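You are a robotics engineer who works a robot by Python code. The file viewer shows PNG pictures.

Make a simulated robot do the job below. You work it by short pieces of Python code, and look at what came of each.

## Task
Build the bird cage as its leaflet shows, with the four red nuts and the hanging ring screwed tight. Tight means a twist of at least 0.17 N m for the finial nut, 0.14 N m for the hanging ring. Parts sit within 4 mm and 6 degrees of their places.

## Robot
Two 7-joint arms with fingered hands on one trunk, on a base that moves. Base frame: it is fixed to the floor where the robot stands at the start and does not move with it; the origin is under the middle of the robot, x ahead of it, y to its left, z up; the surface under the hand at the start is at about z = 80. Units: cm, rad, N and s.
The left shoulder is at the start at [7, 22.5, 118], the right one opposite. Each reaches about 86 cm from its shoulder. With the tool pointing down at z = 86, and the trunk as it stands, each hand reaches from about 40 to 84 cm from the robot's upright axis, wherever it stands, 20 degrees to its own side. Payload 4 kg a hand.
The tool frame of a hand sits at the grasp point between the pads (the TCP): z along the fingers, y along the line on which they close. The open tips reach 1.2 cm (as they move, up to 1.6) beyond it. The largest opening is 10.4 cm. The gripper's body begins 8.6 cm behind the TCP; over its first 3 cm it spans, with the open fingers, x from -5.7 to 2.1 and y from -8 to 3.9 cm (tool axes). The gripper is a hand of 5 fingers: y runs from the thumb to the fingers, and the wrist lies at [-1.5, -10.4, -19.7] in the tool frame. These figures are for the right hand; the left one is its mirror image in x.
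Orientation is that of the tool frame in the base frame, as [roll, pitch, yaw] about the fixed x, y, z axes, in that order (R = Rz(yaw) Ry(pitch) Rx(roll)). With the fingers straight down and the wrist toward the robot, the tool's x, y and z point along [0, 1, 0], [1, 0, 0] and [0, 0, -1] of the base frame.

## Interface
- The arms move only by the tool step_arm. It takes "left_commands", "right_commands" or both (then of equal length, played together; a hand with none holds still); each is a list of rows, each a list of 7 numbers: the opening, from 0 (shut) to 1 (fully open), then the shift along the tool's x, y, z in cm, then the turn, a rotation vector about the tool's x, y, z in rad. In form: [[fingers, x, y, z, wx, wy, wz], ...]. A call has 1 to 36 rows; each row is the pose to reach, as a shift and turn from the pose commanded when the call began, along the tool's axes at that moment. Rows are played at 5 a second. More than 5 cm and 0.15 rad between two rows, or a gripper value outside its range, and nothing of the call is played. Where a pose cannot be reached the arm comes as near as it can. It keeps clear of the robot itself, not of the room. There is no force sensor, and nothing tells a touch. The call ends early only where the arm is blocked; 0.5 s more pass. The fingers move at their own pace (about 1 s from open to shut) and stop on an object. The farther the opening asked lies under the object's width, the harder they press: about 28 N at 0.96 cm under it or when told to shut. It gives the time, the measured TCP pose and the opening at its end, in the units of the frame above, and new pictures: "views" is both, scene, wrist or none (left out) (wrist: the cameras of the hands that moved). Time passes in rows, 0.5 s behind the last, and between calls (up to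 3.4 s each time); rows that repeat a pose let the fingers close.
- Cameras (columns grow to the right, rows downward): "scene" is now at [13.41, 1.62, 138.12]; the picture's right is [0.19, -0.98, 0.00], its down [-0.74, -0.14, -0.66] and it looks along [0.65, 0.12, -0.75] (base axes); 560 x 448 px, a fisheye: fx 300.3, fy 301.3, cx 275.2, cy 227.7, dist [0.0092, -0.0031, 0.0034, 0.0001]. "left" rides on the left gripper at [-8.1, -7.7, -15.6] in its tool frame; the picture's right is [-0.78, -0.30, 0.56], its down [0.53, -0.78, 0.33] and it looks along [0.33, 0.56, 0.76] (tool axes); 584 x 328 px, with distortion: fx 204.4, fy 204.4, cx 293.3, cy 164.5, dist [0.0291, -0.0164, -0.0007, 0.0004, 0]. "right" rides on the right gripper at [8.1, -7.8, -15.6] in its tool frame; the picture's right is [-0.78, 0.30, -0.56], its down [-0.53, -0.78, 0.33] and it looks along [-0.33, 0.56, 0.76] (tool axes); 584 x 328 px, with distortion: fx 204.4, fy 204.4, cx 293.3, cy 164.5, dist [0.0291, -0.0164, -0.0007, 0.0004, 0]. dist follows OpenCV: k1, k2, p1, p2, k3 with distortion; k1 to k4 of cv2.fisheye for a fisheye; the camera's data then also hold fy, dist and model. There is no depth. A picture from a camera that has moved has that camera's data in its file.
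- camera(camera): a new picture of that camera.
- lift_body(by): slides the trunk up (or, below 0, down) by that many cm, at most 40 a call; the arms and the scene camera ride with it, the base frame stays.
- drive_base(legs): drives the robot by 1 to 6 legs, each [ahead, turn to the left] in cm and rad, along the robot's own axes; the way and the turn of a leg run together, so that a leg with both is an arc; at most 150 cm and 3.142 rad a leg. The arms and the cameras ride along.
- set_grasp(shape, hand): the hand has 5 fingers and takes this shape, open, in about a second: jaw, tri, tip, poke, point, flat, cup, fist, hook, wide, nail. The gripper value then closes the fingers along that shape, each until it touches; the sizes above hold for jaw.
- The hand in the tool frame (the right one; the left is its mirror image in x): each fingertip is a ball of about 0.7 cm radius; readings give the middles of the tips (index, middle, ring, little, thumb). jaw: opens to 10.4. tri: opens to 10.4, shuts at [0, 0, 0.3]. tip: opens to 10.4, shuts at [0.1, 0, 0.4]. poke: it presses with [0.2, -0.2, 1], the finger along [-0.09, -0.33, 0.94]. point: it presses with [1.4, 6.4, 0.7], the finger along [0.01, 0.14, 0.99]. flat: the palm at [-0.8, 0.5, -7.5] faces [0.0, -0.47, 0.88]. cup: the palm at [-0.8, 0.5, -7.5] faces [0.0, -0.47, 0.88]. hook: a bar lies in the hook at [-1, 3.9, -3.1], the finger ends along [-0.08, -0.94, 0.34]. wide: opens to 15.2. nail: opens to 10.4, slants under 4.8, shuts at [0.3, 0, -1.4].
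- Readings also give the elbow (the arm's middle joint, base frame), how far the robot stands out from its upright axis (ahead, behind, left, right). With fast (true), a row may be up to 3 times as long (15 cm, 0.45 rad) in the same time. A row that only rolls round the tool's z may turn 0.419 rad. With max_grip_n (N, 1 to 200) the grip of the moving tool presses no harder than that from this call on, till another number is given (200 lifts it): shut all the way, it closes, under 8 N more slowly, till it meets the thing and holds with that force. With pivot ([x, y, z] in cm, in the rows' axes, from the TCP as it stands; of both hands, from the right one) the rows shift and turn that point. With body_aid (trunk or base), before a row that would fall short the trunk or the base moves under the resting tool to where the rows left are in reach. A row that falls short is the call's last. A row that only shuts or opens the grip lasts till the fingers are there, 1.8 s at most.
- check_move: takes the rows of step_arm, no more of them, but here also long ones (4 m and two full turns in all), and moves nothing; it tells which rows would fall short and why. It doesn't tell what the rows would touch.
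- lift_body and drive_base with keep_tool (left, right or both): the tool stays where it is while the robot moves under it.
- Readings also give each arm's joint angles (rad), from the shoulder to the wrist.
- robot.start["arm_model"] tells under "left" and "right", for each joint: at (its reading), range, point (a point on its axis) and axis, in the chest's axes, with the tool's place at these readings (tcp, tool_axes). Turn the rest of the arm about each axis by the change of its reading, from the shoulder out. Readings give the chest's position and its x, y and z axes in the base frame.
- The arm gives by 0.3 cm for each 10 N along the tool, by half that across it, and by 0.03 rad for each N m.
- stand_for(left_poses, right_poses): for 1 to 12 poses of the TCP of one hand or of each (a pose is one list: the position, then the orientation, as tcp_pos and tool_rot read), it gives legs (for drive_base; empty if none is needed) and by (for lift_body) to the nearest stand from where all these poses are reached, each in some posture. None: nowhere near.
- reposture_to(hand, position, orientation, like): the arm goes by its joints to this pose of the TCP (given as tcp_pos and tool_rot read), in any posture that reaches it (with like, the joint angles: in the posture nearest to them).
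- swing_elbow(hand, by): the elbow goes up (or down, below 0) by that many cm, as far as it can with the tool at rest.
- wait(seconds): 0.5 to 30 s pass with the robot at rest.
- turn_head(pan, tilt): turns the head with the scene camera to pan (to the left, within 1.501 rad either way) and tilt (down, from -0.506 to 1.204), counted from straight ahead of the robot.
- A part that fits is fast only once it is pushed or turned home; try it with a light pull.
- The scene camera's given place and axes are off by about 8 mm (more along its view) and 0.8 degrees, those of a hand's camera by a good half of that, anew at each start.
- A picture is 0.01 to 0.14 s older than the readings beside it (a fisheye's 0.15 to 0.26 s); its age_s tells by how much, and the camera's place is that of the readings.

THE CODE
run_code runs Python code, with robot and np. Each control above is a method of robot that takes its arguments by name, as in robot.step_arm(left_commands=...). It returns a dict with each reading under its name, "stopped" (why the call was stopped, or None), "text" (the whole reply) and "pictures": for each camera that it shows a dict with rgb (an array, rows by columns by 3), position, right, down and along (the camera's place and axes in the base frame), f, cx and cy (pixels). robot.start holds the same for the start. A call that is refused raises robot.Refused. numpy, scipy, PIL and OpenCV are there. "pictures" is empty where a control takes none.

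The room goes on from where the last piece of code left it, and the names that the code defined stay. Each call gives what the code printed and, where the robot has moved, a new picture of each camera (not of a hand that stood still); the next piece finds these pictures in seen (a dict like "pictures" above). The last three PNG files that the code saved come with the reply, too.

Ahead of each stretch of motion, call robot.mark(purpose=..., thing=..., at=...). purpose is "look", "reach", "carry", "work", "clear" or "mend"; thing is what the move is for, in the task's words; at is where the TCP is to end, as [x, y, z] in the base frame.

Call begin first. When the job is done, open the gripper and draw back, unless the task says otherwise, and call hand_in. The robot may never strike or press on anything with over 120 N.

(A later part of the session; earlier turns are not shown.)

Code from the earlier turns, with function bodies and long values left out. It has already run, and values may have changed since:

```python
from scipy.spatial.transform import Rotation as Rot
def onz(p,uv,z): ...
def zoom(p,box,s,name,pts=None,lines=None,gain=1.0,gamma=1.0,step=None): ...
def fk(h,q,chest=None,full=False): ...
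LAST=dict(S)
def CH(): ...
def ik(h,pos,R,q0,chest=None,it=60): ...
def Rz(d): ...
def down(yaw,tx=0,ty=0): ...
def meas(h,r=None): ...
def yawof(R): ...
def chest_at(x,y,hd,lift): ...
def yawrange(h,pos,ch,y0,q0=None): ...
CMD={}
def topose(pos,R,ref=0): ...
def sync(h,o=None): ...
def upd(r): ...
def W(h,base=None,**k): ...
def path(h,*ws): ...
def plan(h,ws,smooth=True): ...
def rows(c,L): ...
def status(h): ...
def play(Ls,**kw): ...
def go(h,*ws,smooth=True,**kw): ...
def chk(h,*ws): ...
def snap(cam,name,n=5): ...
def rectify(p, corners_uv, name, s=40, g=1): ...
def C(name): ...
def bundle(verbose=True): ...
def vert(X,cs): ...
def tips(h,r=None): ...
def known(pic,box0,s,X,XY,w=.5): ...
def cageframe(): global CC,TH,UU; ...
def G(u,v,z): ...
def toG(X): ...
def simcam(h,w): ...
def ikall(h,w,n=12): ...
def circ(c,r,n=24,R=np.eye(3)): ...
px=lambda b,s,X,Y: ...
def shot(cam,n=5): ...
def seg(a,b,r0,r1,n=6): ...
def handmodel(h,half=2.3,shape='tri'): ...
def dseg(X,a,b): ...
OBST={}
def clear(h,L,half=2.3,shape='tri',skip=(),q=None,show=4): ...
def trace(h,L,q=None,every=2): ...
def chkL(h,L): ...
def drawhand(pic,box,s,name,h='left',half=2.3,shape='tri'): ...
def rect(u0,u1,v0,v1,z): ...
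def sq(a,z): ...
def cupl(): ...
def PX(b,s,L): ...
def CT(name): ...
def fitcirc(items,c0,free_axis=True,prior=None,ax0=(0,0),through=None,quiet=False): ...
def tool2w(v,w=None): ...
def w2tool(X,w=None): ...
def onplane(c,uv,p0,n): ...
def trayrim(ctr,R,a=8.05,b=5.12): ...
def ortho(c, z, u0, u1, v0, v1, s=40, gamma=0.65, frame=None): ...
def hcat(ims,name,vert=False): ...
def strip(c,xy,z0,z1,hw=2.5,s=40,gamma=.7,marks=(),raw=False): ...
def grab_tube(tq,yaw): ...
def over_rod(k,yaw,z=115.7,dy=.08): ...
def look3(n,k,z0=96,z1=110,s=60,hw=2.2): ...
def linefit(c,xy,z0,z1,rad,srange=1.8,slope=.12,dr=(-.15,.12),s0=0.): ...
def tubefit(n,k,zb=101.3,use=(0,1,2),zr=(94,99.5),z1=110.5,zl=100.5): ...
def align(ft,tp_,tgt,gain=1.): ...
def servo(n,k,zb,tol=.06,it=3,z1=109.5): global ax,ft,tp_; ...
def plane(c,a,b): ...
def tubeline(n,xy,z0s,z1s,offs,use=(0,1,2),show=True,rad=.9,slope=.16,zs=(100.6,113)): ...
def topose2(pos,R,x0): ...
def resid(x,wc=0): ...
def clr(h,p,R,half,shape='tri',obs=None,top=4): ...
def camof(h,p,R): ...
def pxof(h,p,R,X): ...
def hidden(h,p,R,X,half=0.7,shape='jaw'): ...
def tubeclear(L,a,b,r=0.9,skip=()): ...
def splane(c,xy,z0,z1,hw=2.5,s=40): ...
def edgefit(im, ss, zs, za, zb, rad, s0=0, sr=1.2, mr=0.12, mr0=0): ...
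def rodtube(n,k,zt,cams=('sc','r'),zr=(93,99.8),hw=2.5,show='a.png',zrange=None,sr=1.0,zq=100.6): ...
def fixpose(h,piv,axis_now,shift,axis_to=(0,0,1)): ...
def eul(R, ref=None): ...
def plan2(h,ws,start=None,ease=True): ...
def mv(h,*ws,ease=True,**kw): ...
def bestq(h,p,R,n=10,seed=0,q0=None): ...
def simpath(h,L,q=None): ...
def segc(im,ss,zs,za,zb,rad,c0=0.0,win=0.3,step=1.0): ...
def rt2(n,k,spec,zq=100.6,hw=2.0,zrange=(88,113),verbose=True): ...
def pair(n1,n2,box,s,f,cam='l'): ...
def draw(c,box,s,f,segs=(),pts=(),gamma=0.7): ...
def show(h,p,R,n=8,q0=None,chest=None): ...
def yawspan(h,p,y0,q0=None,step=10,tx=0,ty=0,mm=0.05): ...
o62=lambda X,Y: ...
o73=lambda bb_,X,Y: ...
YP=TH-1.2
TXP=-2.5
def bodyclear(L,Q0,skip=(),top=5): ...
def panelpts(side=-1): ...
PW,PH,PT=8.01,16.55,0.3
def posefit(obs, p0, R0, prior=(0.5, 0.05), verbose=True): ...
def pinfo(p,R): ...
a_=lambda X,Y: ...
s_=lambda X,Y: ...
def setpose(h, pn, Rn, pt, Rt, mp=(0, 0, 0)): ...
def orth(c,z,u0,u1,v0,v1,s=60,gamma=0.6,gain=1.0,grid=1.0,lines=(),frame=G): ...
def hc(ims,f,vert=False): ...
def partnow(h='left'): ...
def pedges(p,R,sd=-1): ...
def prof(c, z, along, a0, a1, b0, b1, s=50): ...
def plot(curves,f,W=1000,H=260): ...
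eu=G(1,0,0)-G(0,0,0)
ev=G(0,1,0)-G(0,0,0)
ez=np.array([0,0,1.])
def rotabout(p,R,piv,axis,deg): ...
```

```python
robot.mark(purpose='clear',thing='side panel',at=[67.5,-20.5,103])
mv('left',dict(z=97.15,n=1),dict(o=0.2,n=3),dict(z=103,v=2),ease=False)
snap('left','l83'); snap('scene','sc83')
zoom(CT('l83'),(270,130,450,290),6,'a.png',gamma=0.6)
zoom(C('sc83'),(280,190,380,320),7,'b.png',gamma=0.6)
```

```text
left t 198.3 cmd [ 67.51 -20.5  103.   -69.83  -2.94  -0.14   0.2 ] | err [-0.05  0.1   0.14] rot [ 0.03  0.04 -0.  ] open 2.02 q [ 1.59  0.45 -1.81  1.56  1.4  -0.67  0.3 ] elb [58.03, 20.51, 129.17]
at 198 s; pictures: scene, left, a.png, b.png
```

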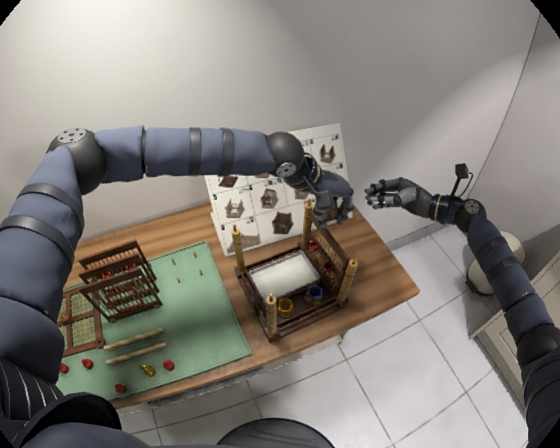

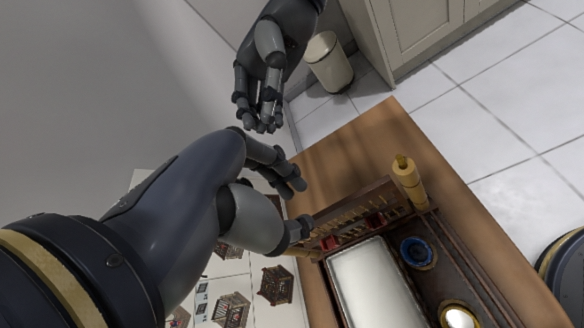

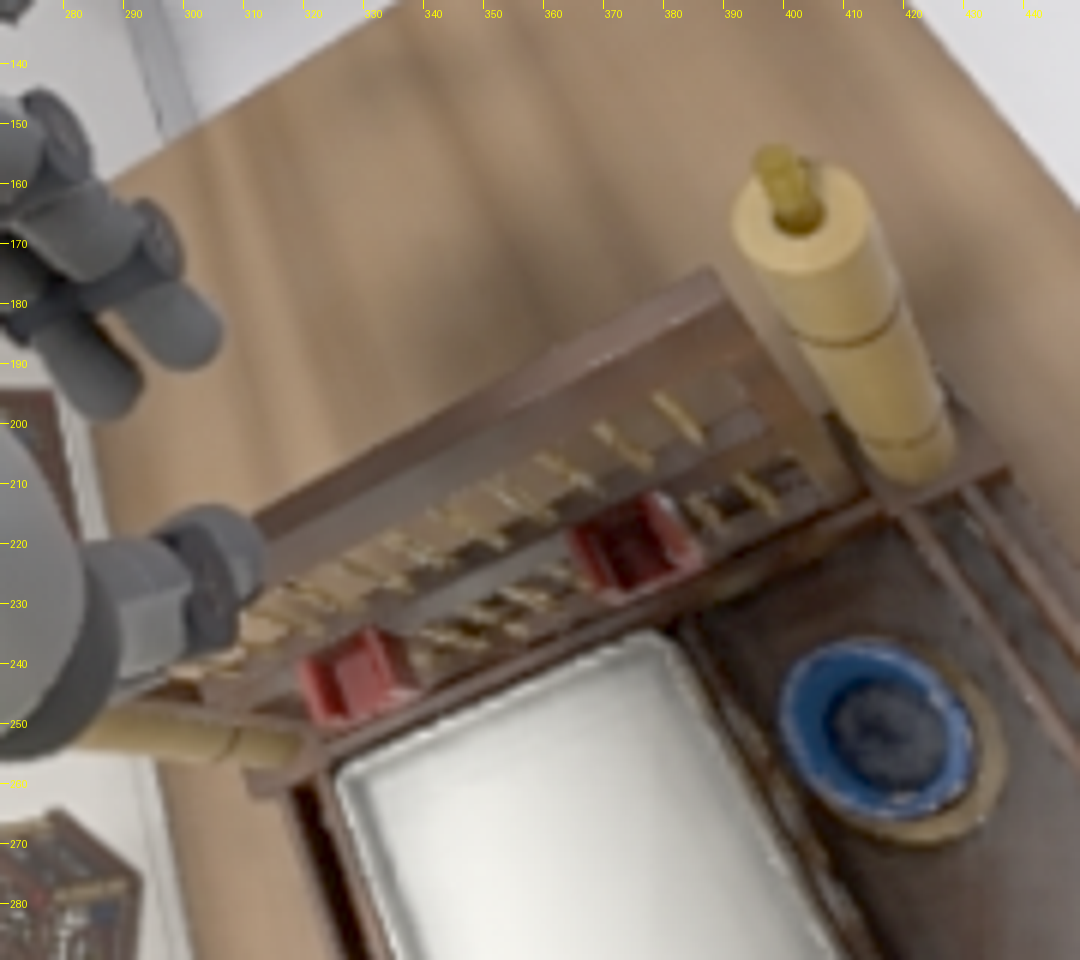

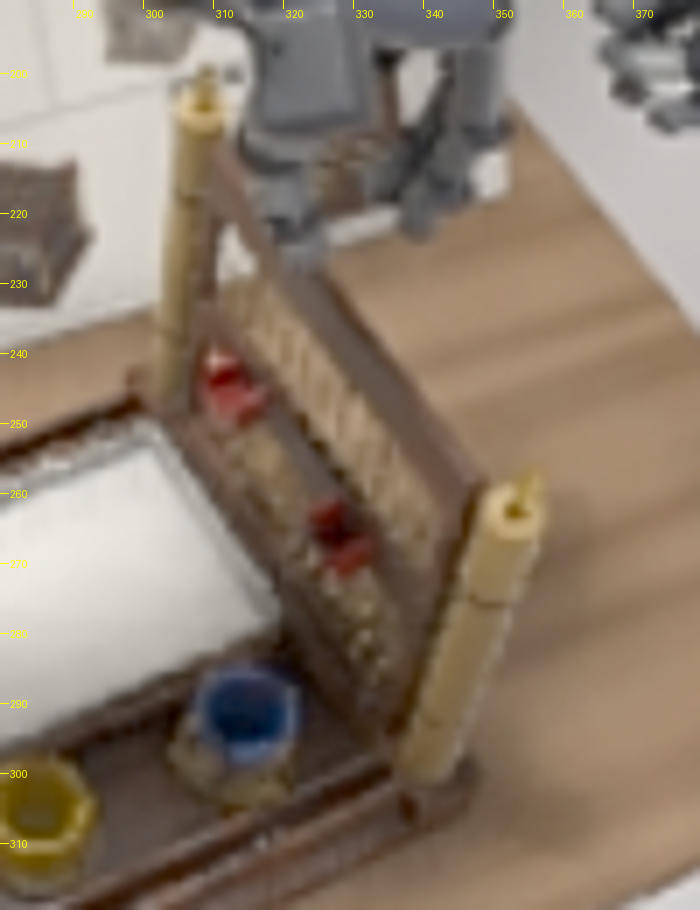

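```python
cl=CT('l83'); a_=lambda X,Y:px((270,130),6,X,Y)
print('top corners',toG(onz(cl,a_(708,267),98.2)),toG(onz(cl,a_(726,293),98.2)),'far edge',toG(onz(cl,a_(262,512),98.2)),'rod tip',toG(onz(cl,a_(775,160),100.6)),'tube',toG(onz(cl,a_(802,218),98.65)))
for i,z in enumerate((97.8,94,90)): OBST['pR_%d'%i]=(G(-8,-9.2,z),G(8,-9.2,z),0.4)
L=plan2('left',[dict(p=G(3,-2,105.5),yaw=-85,v=3.5),dict(p=G(14,28,105),yaw=-145,tx=TXP,ty=0,v=4.5,w=8),dict(p=G(18.2,40.06,101),yaw=YP-180,o=0.17,v=3.2,w=6)])
clear('left',L,1.2,'tri'); trace('left',L); print(robot.check_move(left_commands=rows(CMD['left'],L))['text'])
L2=plan2('left',[dict(z=96.75),dict(z=100.5),dict(p=G(18.3,23.5,101.5),v=3),dict(p=G(10,19.5,101.5),yaw=-120),dict(p=G(0,16,101.3),yaw=TH-90),dict(p=G(0,12.5,101))],start=L[-1])
print(simpath('left',list(L)+list(L2))); bodyclear(L2[3:],panelpts(1),skip=('w3',))
```

```text
top corners [-8.02 -9.63 98.2 ] [-8.02 -9.11 98.2 ] far edge [ 0.85 -9.57 98.2 ] rod tip [ -9.56  -9.53 100.6 ] tube [-9.53 -9.41 98.65]
ik err 0.0 margin 0.03 q [ 1.34  1.09 -1.5   1.04  1.93 -1.98 -2.52] elbow [ 49.32  39.81 125.5 ] [('w3', 2.0, 14, (-1.0, 1.0, 0.0)), ('w2', 3.2, 14, (-1.0, 1.0, 0.0)), ('rodFL', 3.8, 5, (1.0, 1.0, 0.0)), ('pR', 4.9, 0, (1.0, 1.0, 0.0))]
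0 [ 67.68 -17.37 103.99 -75.83] [ 1.56  0.54 -1.75  1.58  1.54 -0.69  0.04] 0.0 [ 57.66  23.39 128.72]
2 [ 67.95 -10.61 105.34 -88.73] [ 1.49  0.71 -1.59  1.6   1.8  -0.85 -0.47] 0.0 [ 56.11  28.89 127.  ]
4 [  68.06   -2.74  105.35 -103.53] [ 1.39  0.85 -1.45  1.56  1.99 -1.09 -0.94] 0.0 [ 54.02  33.16 125.3 ]
6 [  68.15    5.24  105.22 -118.51] [ 1.33  0.94 -1.36  1.47  2.1  -1.37 -1.32] 0.0 [ 52.31  35.83 124.63]
8 [  68.24   13.22  105.1  -133.5 ] [ 1.31  1.   -1.32  1.36  2.12 -1.64 -1.66] 0.0 [ 51.16  37.46 124.72]
10 [  68.29   20.52  104.48 -146.25] [ 1.32  1.04 -1.35  1.25  2.08 -1.84 -1.98] 0.0 [ 50.35  38.57 125.16]
12 [  68.27   26.39  102.79 -154.22] [ 1.33  1.08 -1.42  1.15  2.01 -1.93 -2.25] 0.0 [ 49.68  39.39 125.37]
14 [  68.24   32.11  101.   -161.71] [ 1.34  1.09 -1.5   1.04  1.93 -1.98 -2.52] 0.0 [ 49.32  39.81 125.5 ]
every row is in reach
left fingertips at the last pose, as now bent (base frame): [[66.4, 32.4, 100.8], [66.9, 30.8, 100.8], [69.9, 30.1, 106.6], [70.4, 29.1, 107.3], [69.9, 32.7, 100.7]]
(np.float64(0.0), 0.06, 0.38, array([ 0.8 ,  1.04, -0.96,  2.13,  1.2 , -0.99,  0.03]))
[('w2', (1.5, 6)), ('onFL', (2.2, 19)), ('onNL', (2.2, 19)), ('rodFL', (2.7, 19)), ('rodNL', (2.7, 19))]
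at 198 s; pictures: scene
```

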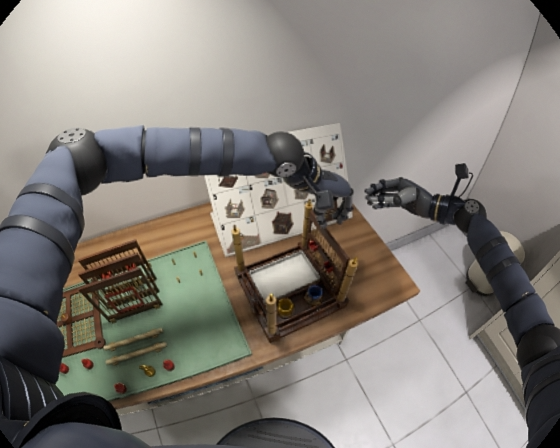

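```python
robot.mark(purpose='reach',thing='side panel',at=list(map(float,G(18.2,40.06,96.75))))
play({'left':L+[L[-1]]})
snap('left','l84'); snap('scene','sc84')
zoom(CT('l84'),(290,130,430,250),8,'a.png',gamma=0.7)
```

```text
left t 201.9 cmd [  68.24   32.11  101.   -161.71   -2.5     0.      0.17] | err [0.03 0.03 0.24] rot [-0.16  0.12  0.26] open 1.87 q [ 1.38  1.1  -1.56  1.04  1.96 -1.97 -2.53] elb [49.57, 39.59, 126.13]
at 202 s; pictures: scene, left, a.png
```

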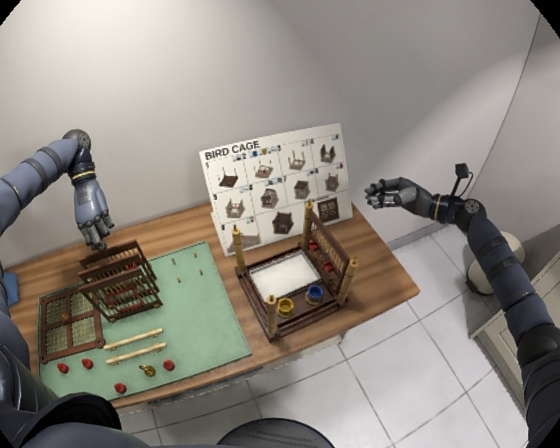

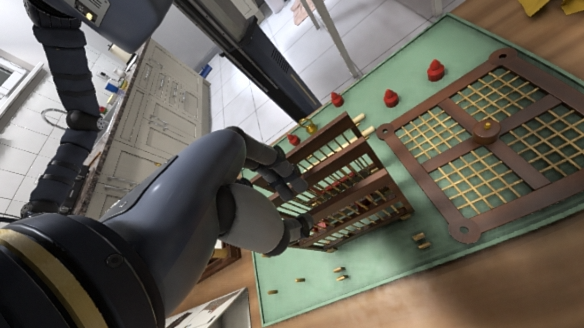

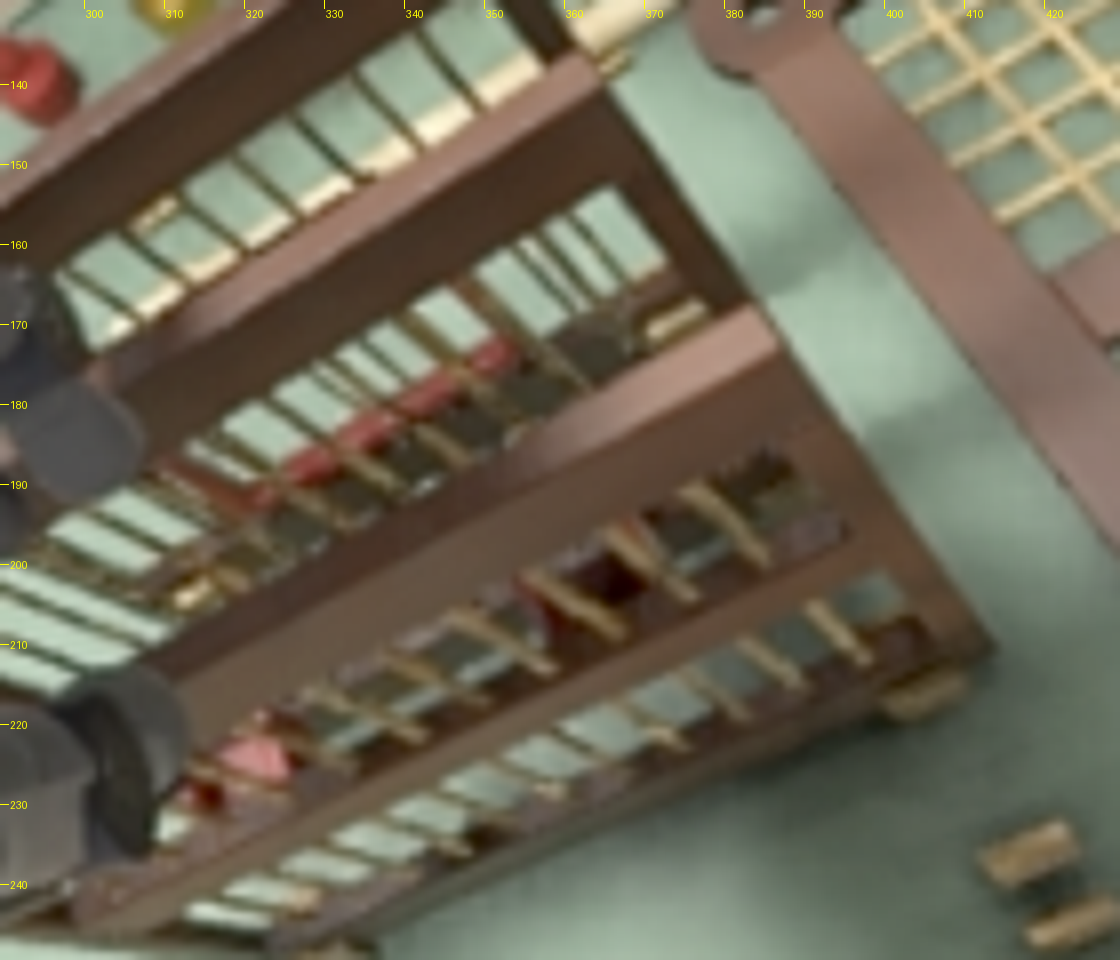

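```python
cl=CT('l84'); a_=lambda X,Y:px((290,130),8,X,Y)
zt=97.5
pts=dict(tn=toG(onz(cl,a_(752,306),zt)),tf=toG(onz(cl,a_(779,343),zt)),e1=toG(onz(cl,a_(135,660),zt)),e2=toG(onz(cl,a_(170,682),zt)),b=toG(onz(cl,a_(999,648),80.9)),b2=toG(onz(cl,a_(280,955),80.9)))
print(pts)
uc=(pts['e1'][0]+pts['e2'][0])/2; vc=(pts['tn'][1]+pts['tf'][1])/2-8.01; print(uc,vc)
```

```text
{'tn': array([17.99, 48.05, 97.5 ]), 'tf': array([18.55, 48.05, 97.5 ]), 'e1': array([17.82, 39.1 , 97.5 ]), 'e2': array([18.34, 39.46, 97.5 ]), 'b': array([18.74, 48.14, 80.9 ]), 'b2': array([17.83, 32.2 , 80.9 ])}
18.077357401056005 40.04025141215018
at 202 s; pictures: none, as the robot has not moved
```

```python
pg=G(18.1,40.04,96.65)
mv('left',dict(p=pg+[0,0,2.3],v=1.5),dict(p=pg,v=1.3),dict(o=0.0),max_grip_n=14,ease=False)
print(LAST['left_fingertips']); snap('left','l85')
if 0.1<LAST['left_opening']<0.9:
    for k in list(OBST):
        if k.startswith('w3'): del OBST[k]
    robot.mark(purpose='carry',thing='side panel',at=list(map(float,G(0,9.2,97.2))))
    L2=plan2('left',[dict(d=[0,0,2.6],v=0.9),dict(p=G(19,34,100.6),v=2.5),dict(p=G(18.8,23,101.3),v=3.2),dict(p=G(10,19.7,101.5),yaw=-120,v=3.2,w=7.5),dict(p=G(1,16,101.3),yaw=TH-90,v=3,w=7.5),dict(p=G(0,12.2,101),v=1.5)])
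    bodyclear(L2[2:],panelpts(1)); t=robot.check_move(left_commands=rows(CMD['left'],L2))['text']; print(len(L2),t)
```

```text
left t 203.9 cmd [  68.15   32.06   96.65 -161.71   -2.5     0.      0.  ] | err [-0.02  0.08  0.27] rot [-0.16  0.12  0.26] open 1.02 q [ 1.33  1.07 -1.64  0.99  1.98 -1.88 -2.59] elb [49.89, 39.34, 124.84]
[[-0.85, 0.92, 0.34], [0.9, 1.04, 0.31], [2.54, -0.55, -6.17], [3.58, -0.68, -6.71], [-0.11, -0.75, 0.1]]
at 205 s; pictures: scene, left
```

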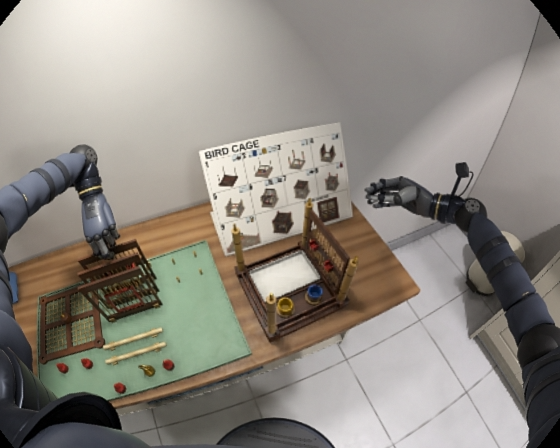

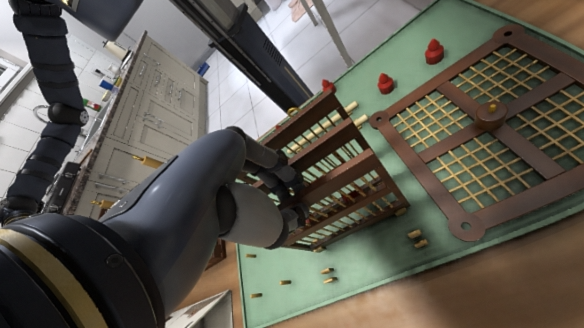

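```python
r=robot.camera(camera='left'); print(r['text'][:600])
snap('left','l86')
pair(85,86,(240,130,420,250),5,'a.png')
```

```text
taken
at 205 s; pictures: a.png
```

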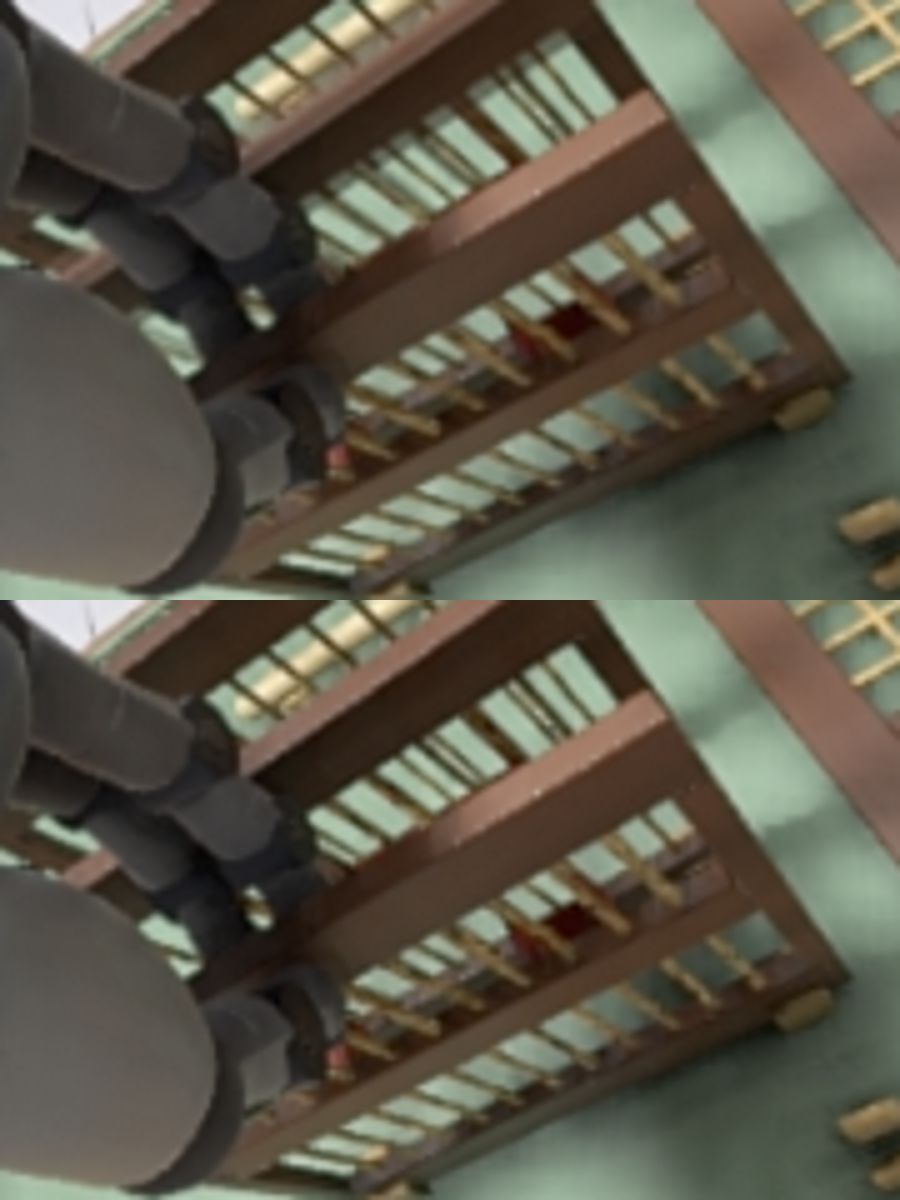

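```python
print('w2 before',toG(onz(CT('l84'),px((290,130),8,586,55),97.5)),toG(onz(CT('l84'),px((290,130),8,605,82),97.5)))
zoom(CT('l86'),(290,85,400,175),9,'a.png',gamma=0.7)
for k in list(OBST):
    if k.startswith('w3'): del OBST[k]
robot.mark(purpose='carry',thing='side panel',at=list(map(float,G(0,9.2,97.2))))
mv('left',dict(d=[0,0,2.6],v=0.9)); print(LAST['left_fingertips'])
snap('left','l87'); pair(86,87,(240,100,420,250),4,'b.png')
```

```text
w2 before [13.79 48.22 97.5 ] [14.3  48.21 97.5 ]
left t 206.4 cmd [  68.15   32.06   99.25 -161.71   -2.5     0.      0.  ] | err [-0.02  0.06  0.06] rot [-0.2   0.05  0.09] open 0.77 q [ 1.38  1.09 -1.61  1.03  1.98 -1.93 -2.56] elb [49.48, 39.69, 125.62]
[[-0.85, 0.92, 0.34], [0.9, 0.88, 0.27], [2.48, -0.43, -6.63], [3.69, -0.55, -7.07], [-0.09, -0.81, 0.19]]
at 206 s; pictures: scene, left, a.png, b.png
```

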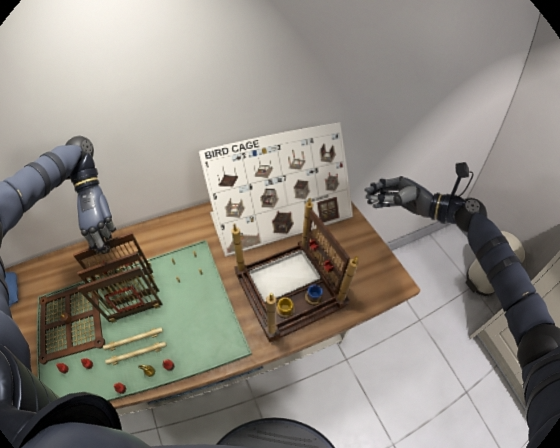

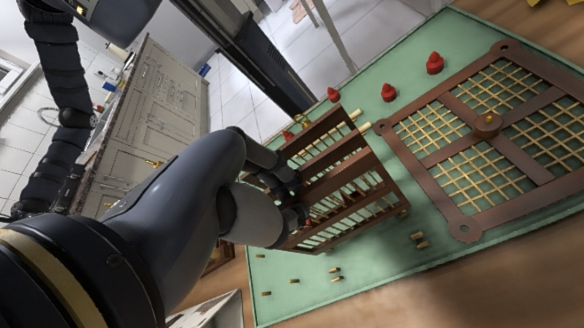

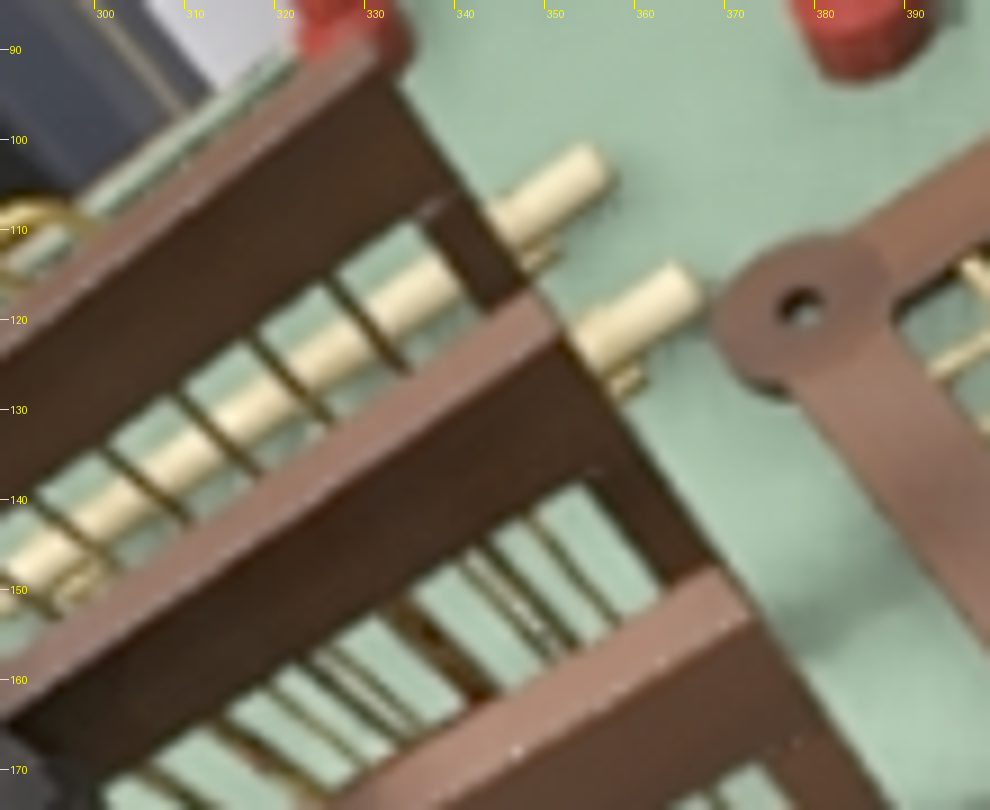

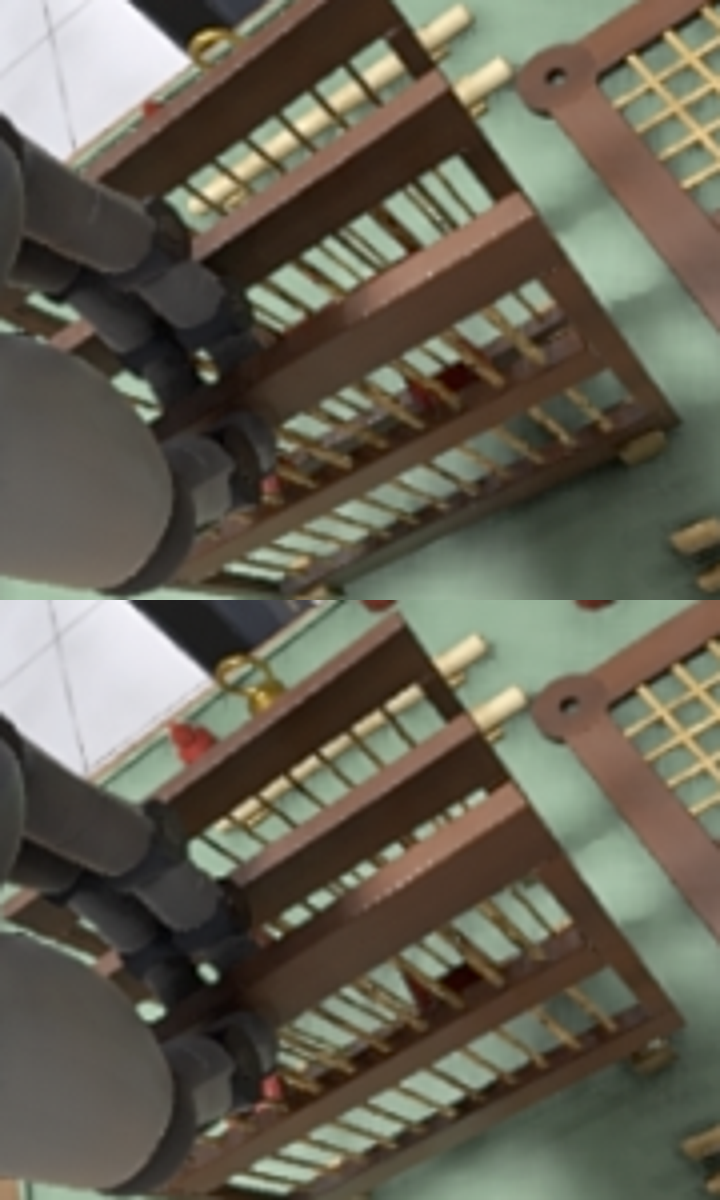

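```python
print('w2 now',toG(onz(CT('l86'),px((290,85),9,535,287),97.5)),toG(onz(CT('l86'),px((290,85),9,560,325),97.5)))
L2=plan2('left',[dict(p=G(19.2,34,100.4),v=2.5),dict(p=G(18.8,23,101.3),v=3.2),dict(p=G(10,19.7,101.5),yaw=-120,v=3.2,w=7.5),dict(p=G(1,16,101.3),yaw=TH-90,v=3,w=7.5),dict(p=G(0,12.2,101),v=1.5)])
bodyclear(L2,panelpts(1)); t=robot.check_move(left_commands=rows(CMD['left'],L2))['text']; print(len(L2),t)
if t.startswith('every row'):
    play({'left':L2+[L2[-1]]}); print(LAST['left_fingertips'])
    snap('left','l88'); snap('scene','sc88')
    zoom(CT('l88'),(270,110,450,270),6,'a.png',gamma=0.6)
    zoom(C('sc88'),(190,200,310,350),6,'b.png',gamma=0.6)
```

```text
w2 now [14.08 48.18 97.5 ] [14.65 48.16 97.5 ]
[('onFL', (1.9, 20)), ('onNL', (1.9, 20)), ('w2', (2.0, 0)), ('rodNL', (2.4, 20)), ('rodFL', (2.5, 20))]
21 every row is in reach
left fingertips at the last pose, as now bent (base frame): [[59.9, -1.3, 100.9], [61.5, -0.7, 100.9], [62.5, 1.3, 107.7], [63.6, 1.9, 108.2], [60.0, 0.6, 100.9]]
left t 211.3 cmd [ 60.38  -0.23 101.   -70.51  -2.5    0.     0.  ] | err [0.03 0.06 0.07] rot [-0.05 -0.2  -0.07] open 0.78 q [ 1.38  1.11 -1.65  2.13  1.26 -0.72  0.16] elb [49.09, 40.36, 125.72]
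[[-0.85, 0.92, 0.34], [0.9, 0.88, 0.27], [2.48, -0.43, -6.63], [3.69, -0.55, -7.07], [0.02, -0.81, 0.13]]
at 211 s; pictures: scene, left, a.png, b.png
```

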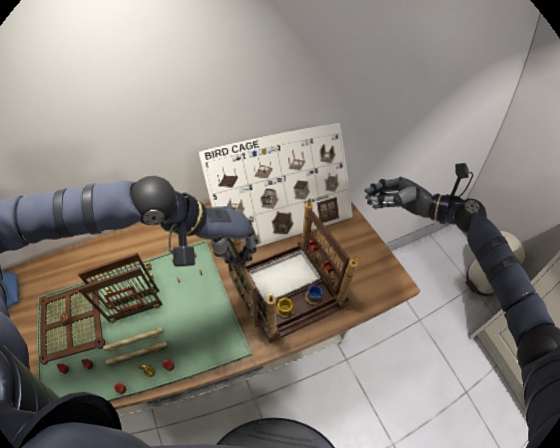

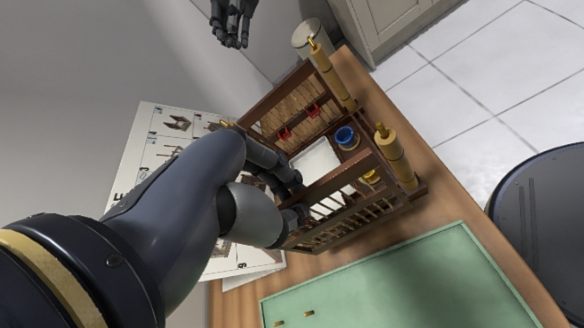

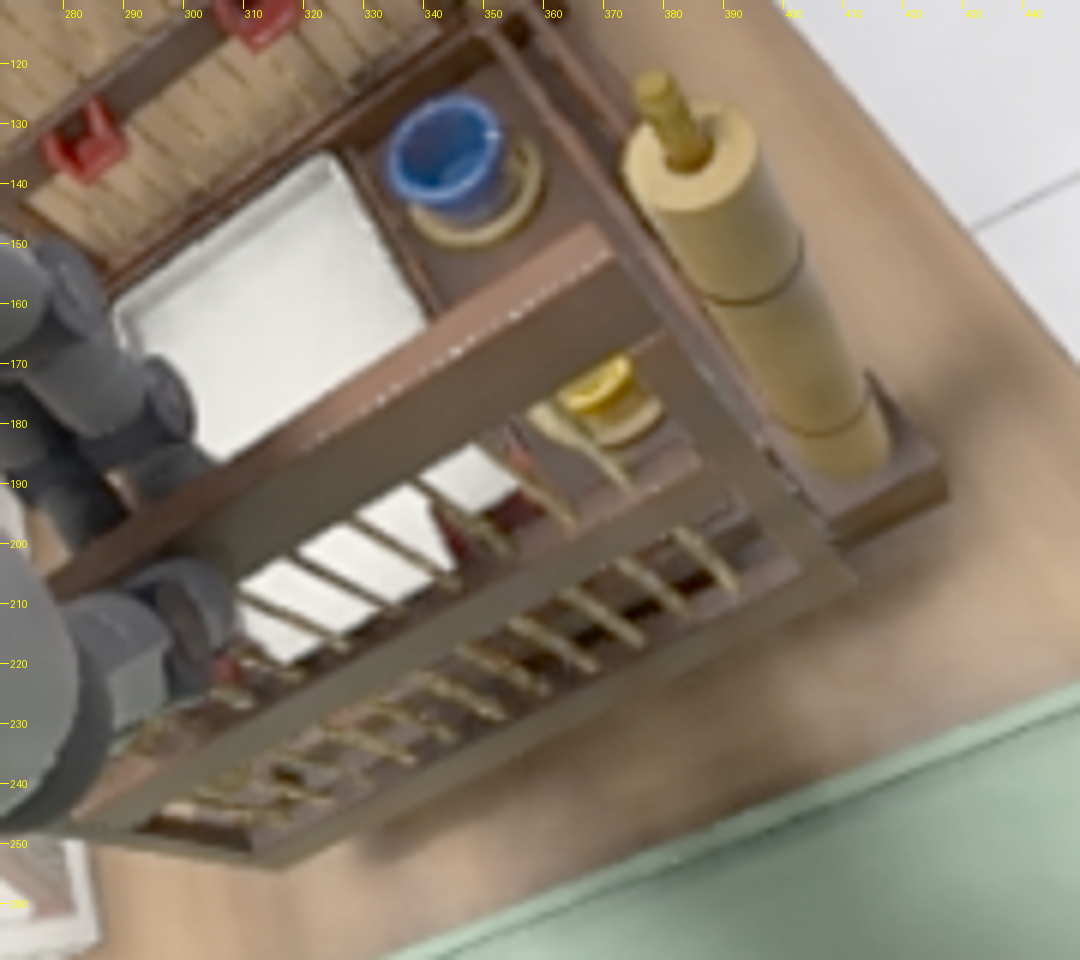

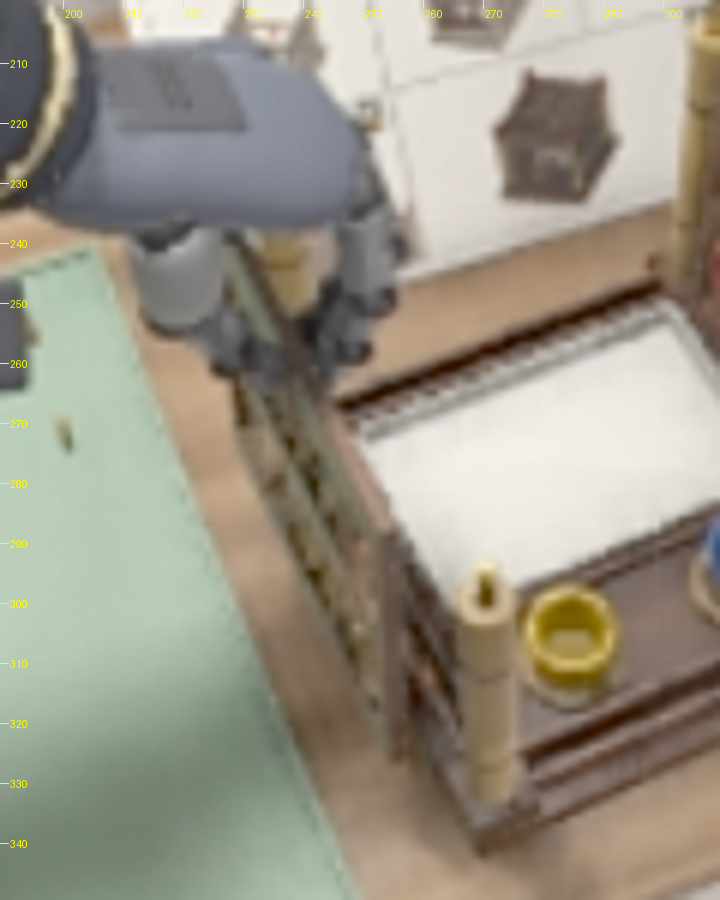

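```python
cl=CT('l88'); a_=lambda X,Y:px((270,110),6,X,Y); cs=C('sc88'); s_=lambda X,Y:px((190,200),6,X,Y)
w=CMD['left']; R0=down(TH-90); p0=w[:3]+[0,0,0.78]
obL=[(cl,(-PW,PT,0),a_(587,221),1),(cl,(-PW,-PT,0),a_(613,254),1),(cl,(-PW,-PT,PH),a_(858,579),1),(cl,(PW,-PT,PH),a_(277,869),1),(cl,((-PW,PT,0),(PW,PT,0)),a_(60,572),1),(cl,((-PW,-PT,PH),(PW,-PT,PH)),a_(560,722),1)]
p2,R2=posefit(obL,p0,R0,(0.1,0.1)); pinfo(p2,R2)
PINH=((p2-w[:3])@down(*w[3:6]),down(*w[3:6]).T@R2); print(PINH[0],np.degrees(Rot.from_matrix(PINH[1]).as_rotvec()))
print('rod tip',toG(onz(cl,a_(654,88),100.6)),'tube top',toG(onz(cl,a_(690,157),98.65)),'block corner',toG(onz(cl,a_(942,465),83.45)),toG(onz(cl,a_(832,522),83.45)))
print('scene: near top',toG(onz(cs,s_(393,535),101.7)),'near bottom',toG(onz(cs,s_(396,757),85.2)),'tip',toG(onz(cs,s_(487,567),100.6)))
hc([orth(cl,83.35,-12,11.5,6,15,45,gamma=0.7,gain=1.5,lines=pedges(p2,R2))],'a.png')
```

```text
res [ 0.3  0.2 -0.2  0.1 -0.  -0.5 -0.2  0.1 -0.2  0.5]
top-x [ -7.93  11.98 101.94]  top+x [  8.09  12.22 101.65]  bot-x [-8.24 12.62 85.4 ]  bot+x [ 7.78 12.87 85.11]  
[ 0.08  0.14 -0.79] [ 4.74 -1.04 -0.88]
rod tip [ -9.64   9.57 100.6 ] tube top [-9.63  9.66 98.65] block corner [-11.14  11.04  83.45] [-8.48 11.1  83.45]
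scene: near top [ -7.92  11.93 101.7 ] near bottom [-7.67 12.75 85.2 ] tip [ -9.55   9.6  100.6 ]
at 211 s; pictures: a.png
```

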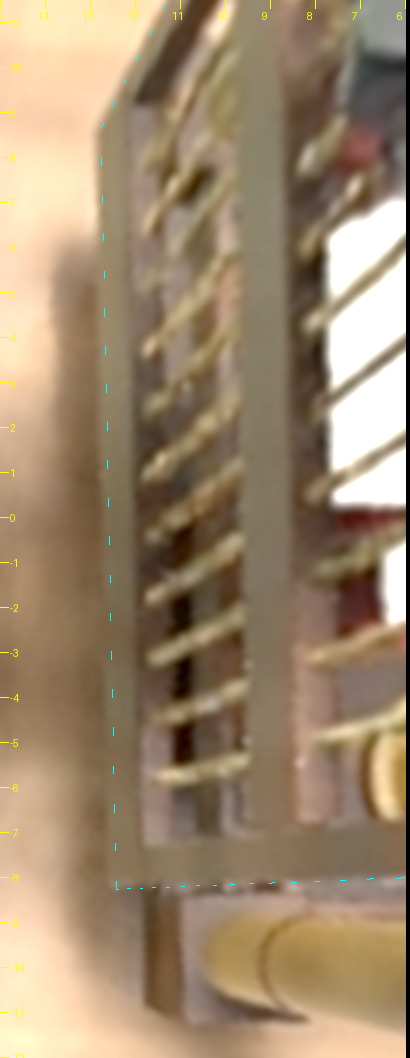

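```python
Rt=Rot.from_rotvec(np.radians(1.1)*ev).as_matrix()@down(TH-90)   # top toward the far side, far corner lower
pt=G(-0.33,9.33,84.1)-Rt@np.array([0,0,PH])
w1=setpose('left',p2,R2,pt+[0,0,0.5]+1.8*ev,Rt); w2=setpose('left',p2,R2,pt,Rt)
mv('left',dict(w1,v=0.8,w=1.5),dict(w2,v=0.8),dict(n=1))
snap('left','l89'); snap('scene','sc89'); p,R=partnow(); pinfo(p,R)
cl=CT('l89')
hc([orth(cl,83.35,-12,11.5,6.5,13,45,gamma=0.7,gain=1.6,lines=pedges(p,R)),orth(cl,83.35,-11.5,-5,7,12,110,gamma=0.7,gain=1.7,grid=0.5)],'a.png')
plot([('near',prof(cl,83.35,'u',-7.6,-4,8.2,11.6)),('far',prof(cl,83.35,'u',3,7,8.2,11.6)),('near panel edge',prof(cl,83.35,'v',8.2,9.3,-9.2,-7.2)),('near block face',prof(cl,83.35,'v',10.2,10.9,-9.2,-7.2))],'b.png')
zoom(C('sc89'),(220,220,300,350),7,'c.png',gamma=0.6)
```

```text
left t 212.5 cmd [ 61.23  -2.9   99.85 -71.34  -4.75  -0.03   0.  ] | err [-0.01  0.23  0.16] rot [0.37 0.04 0.14] open 0.7 q [ 1.34  1.04 -1.64  2.07  1.21 -0.68  0.19] elb [50.54, 38.47, 124.81]
top-x [ -8.02   9.33 100.8 ]  top+x [  8.     9.33 100.49]  bot-x [-8.34  9.33 84.25]  bot+x [ 7.68  9.33 83.95]
at 212 s; pictures: scene, left, a.png, b.png, c.png
```

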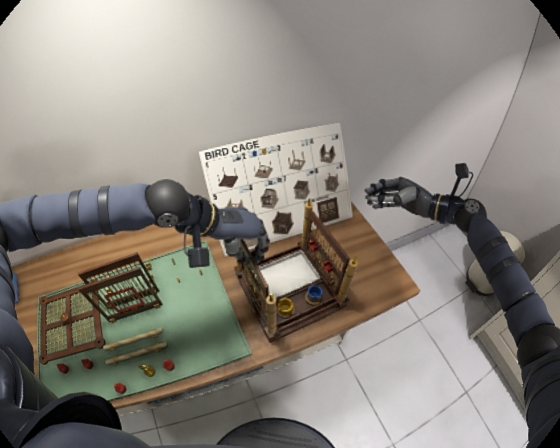

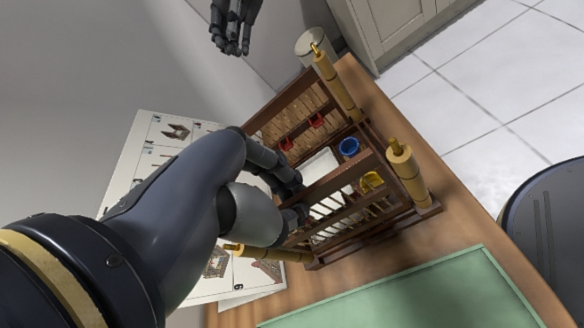

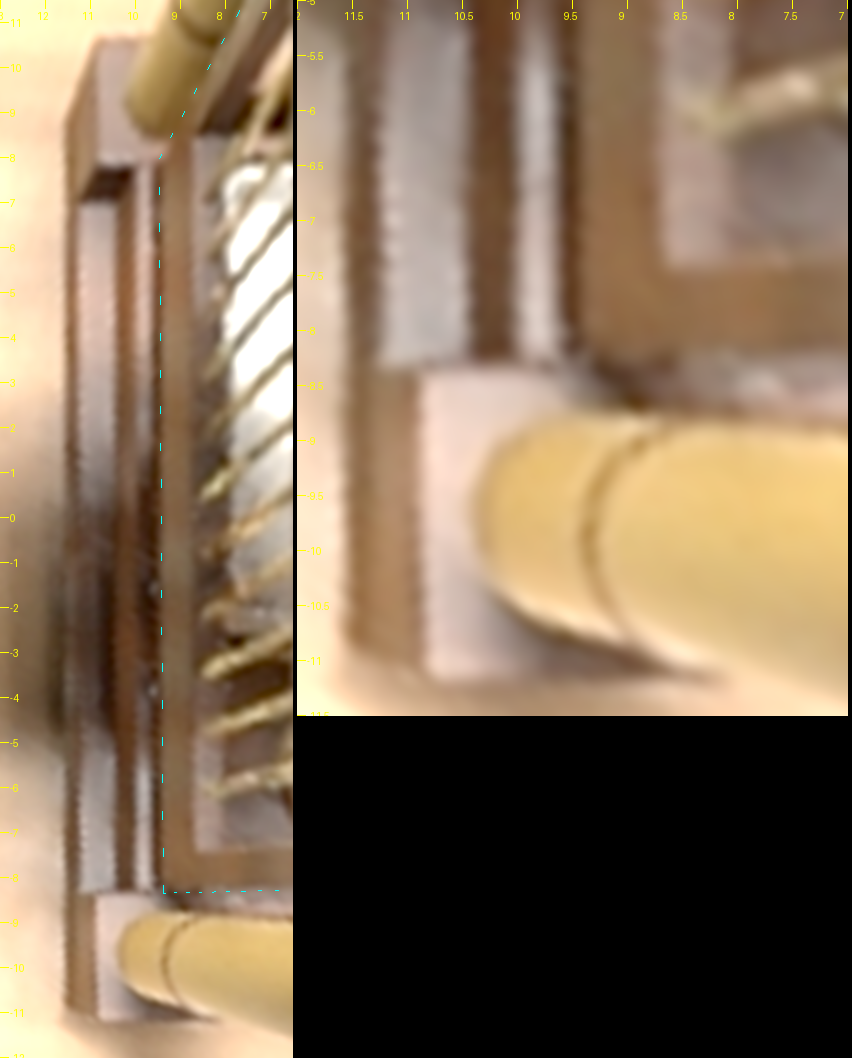

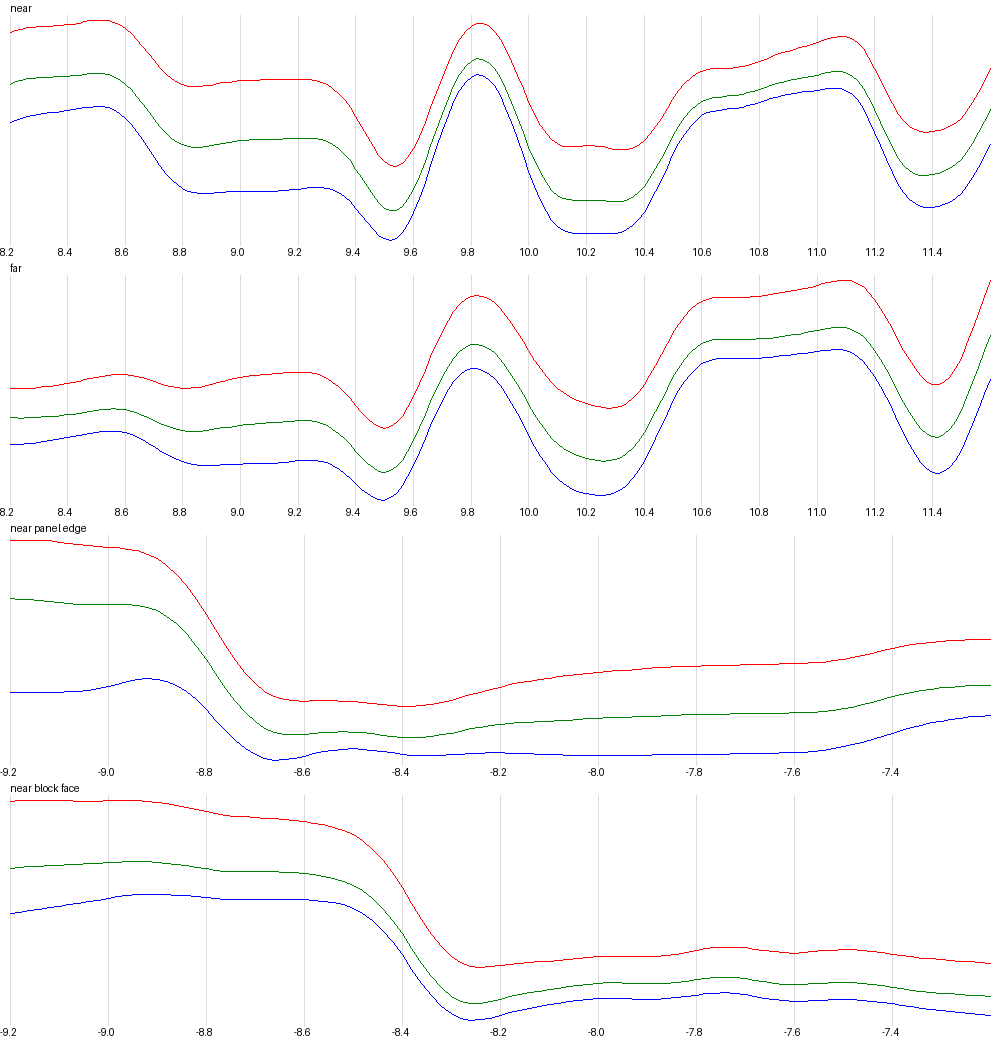

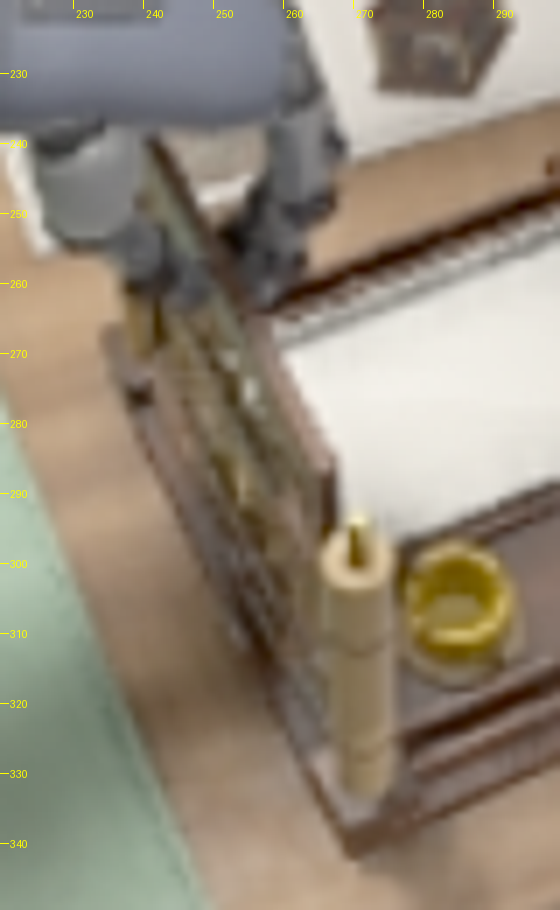

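```python
def dip(h,along,side,shift,tilt,zdrop=0.55,push=0.1,yawfix=0):
    p,R=partnow(h); foot=p+R@np.array([0,0,PH]); w=CMD[h]; pc,Rc_=w[:3].copy(),down(*w[3:6])
    p0_,R0_=rotabout(pc,Rc_,foot,ez,yawfix); p0_=p0_+shift; foot=foot+shift
    pa=p0_-zdrop*ez; pb=pa+push*along; foot=foot-zdrop*ez+push*along
    pd,Rd=rotabout(pb,R0_,foot,np.cross(ez,along),-tilt); pd=pd-0.03*along-0.6*ez
    mv(h,dict(p=p0_-0.1*ez,R=R0_,n=1),dict(p=pa,n=2),dict(p=pb,n=1),dict(p=pd,R=Rd,n=3),ease=False)
dip('left',eu,ev,-0.17*ev-0.03*eu,1.1,yawfix=0.3)
snap('left','l90'); p,R=partnow(); pinfo(p,R)
cl=CT('l90')
hc([orth(cl,83.35,-12,11.5,6.5,13,45,gamma=0.7,gain=1.6,lines=pedges(p,R)),orth(cl,83.35,-11.5,-5,7,12,110,gamma=0.7,gain=1.7,grid=0.5)],'a.png')
```

```text
left t 214.3 cmd [ 61.04  -3.14  98.7  -71.04  -4.74   1.07   0.  ] | err [-0.01  0.08  0.09] rot [-0.28 -0.05 -0.11] open 0.7 q [ 1.34  1.03 -1.68  2.08  1.14 -0.65  0.24] elb [50.67, 38.32, 124.6]
top-x [-8.3   9.12 99.5 ]  top+x [ 7.72  9.2  99.5 ]  bot-x [-8.3   9.12 82.95]  bot+x [ 7.72  9.2  82.95]
at 214 s; pictures: scene, left, a.png
```

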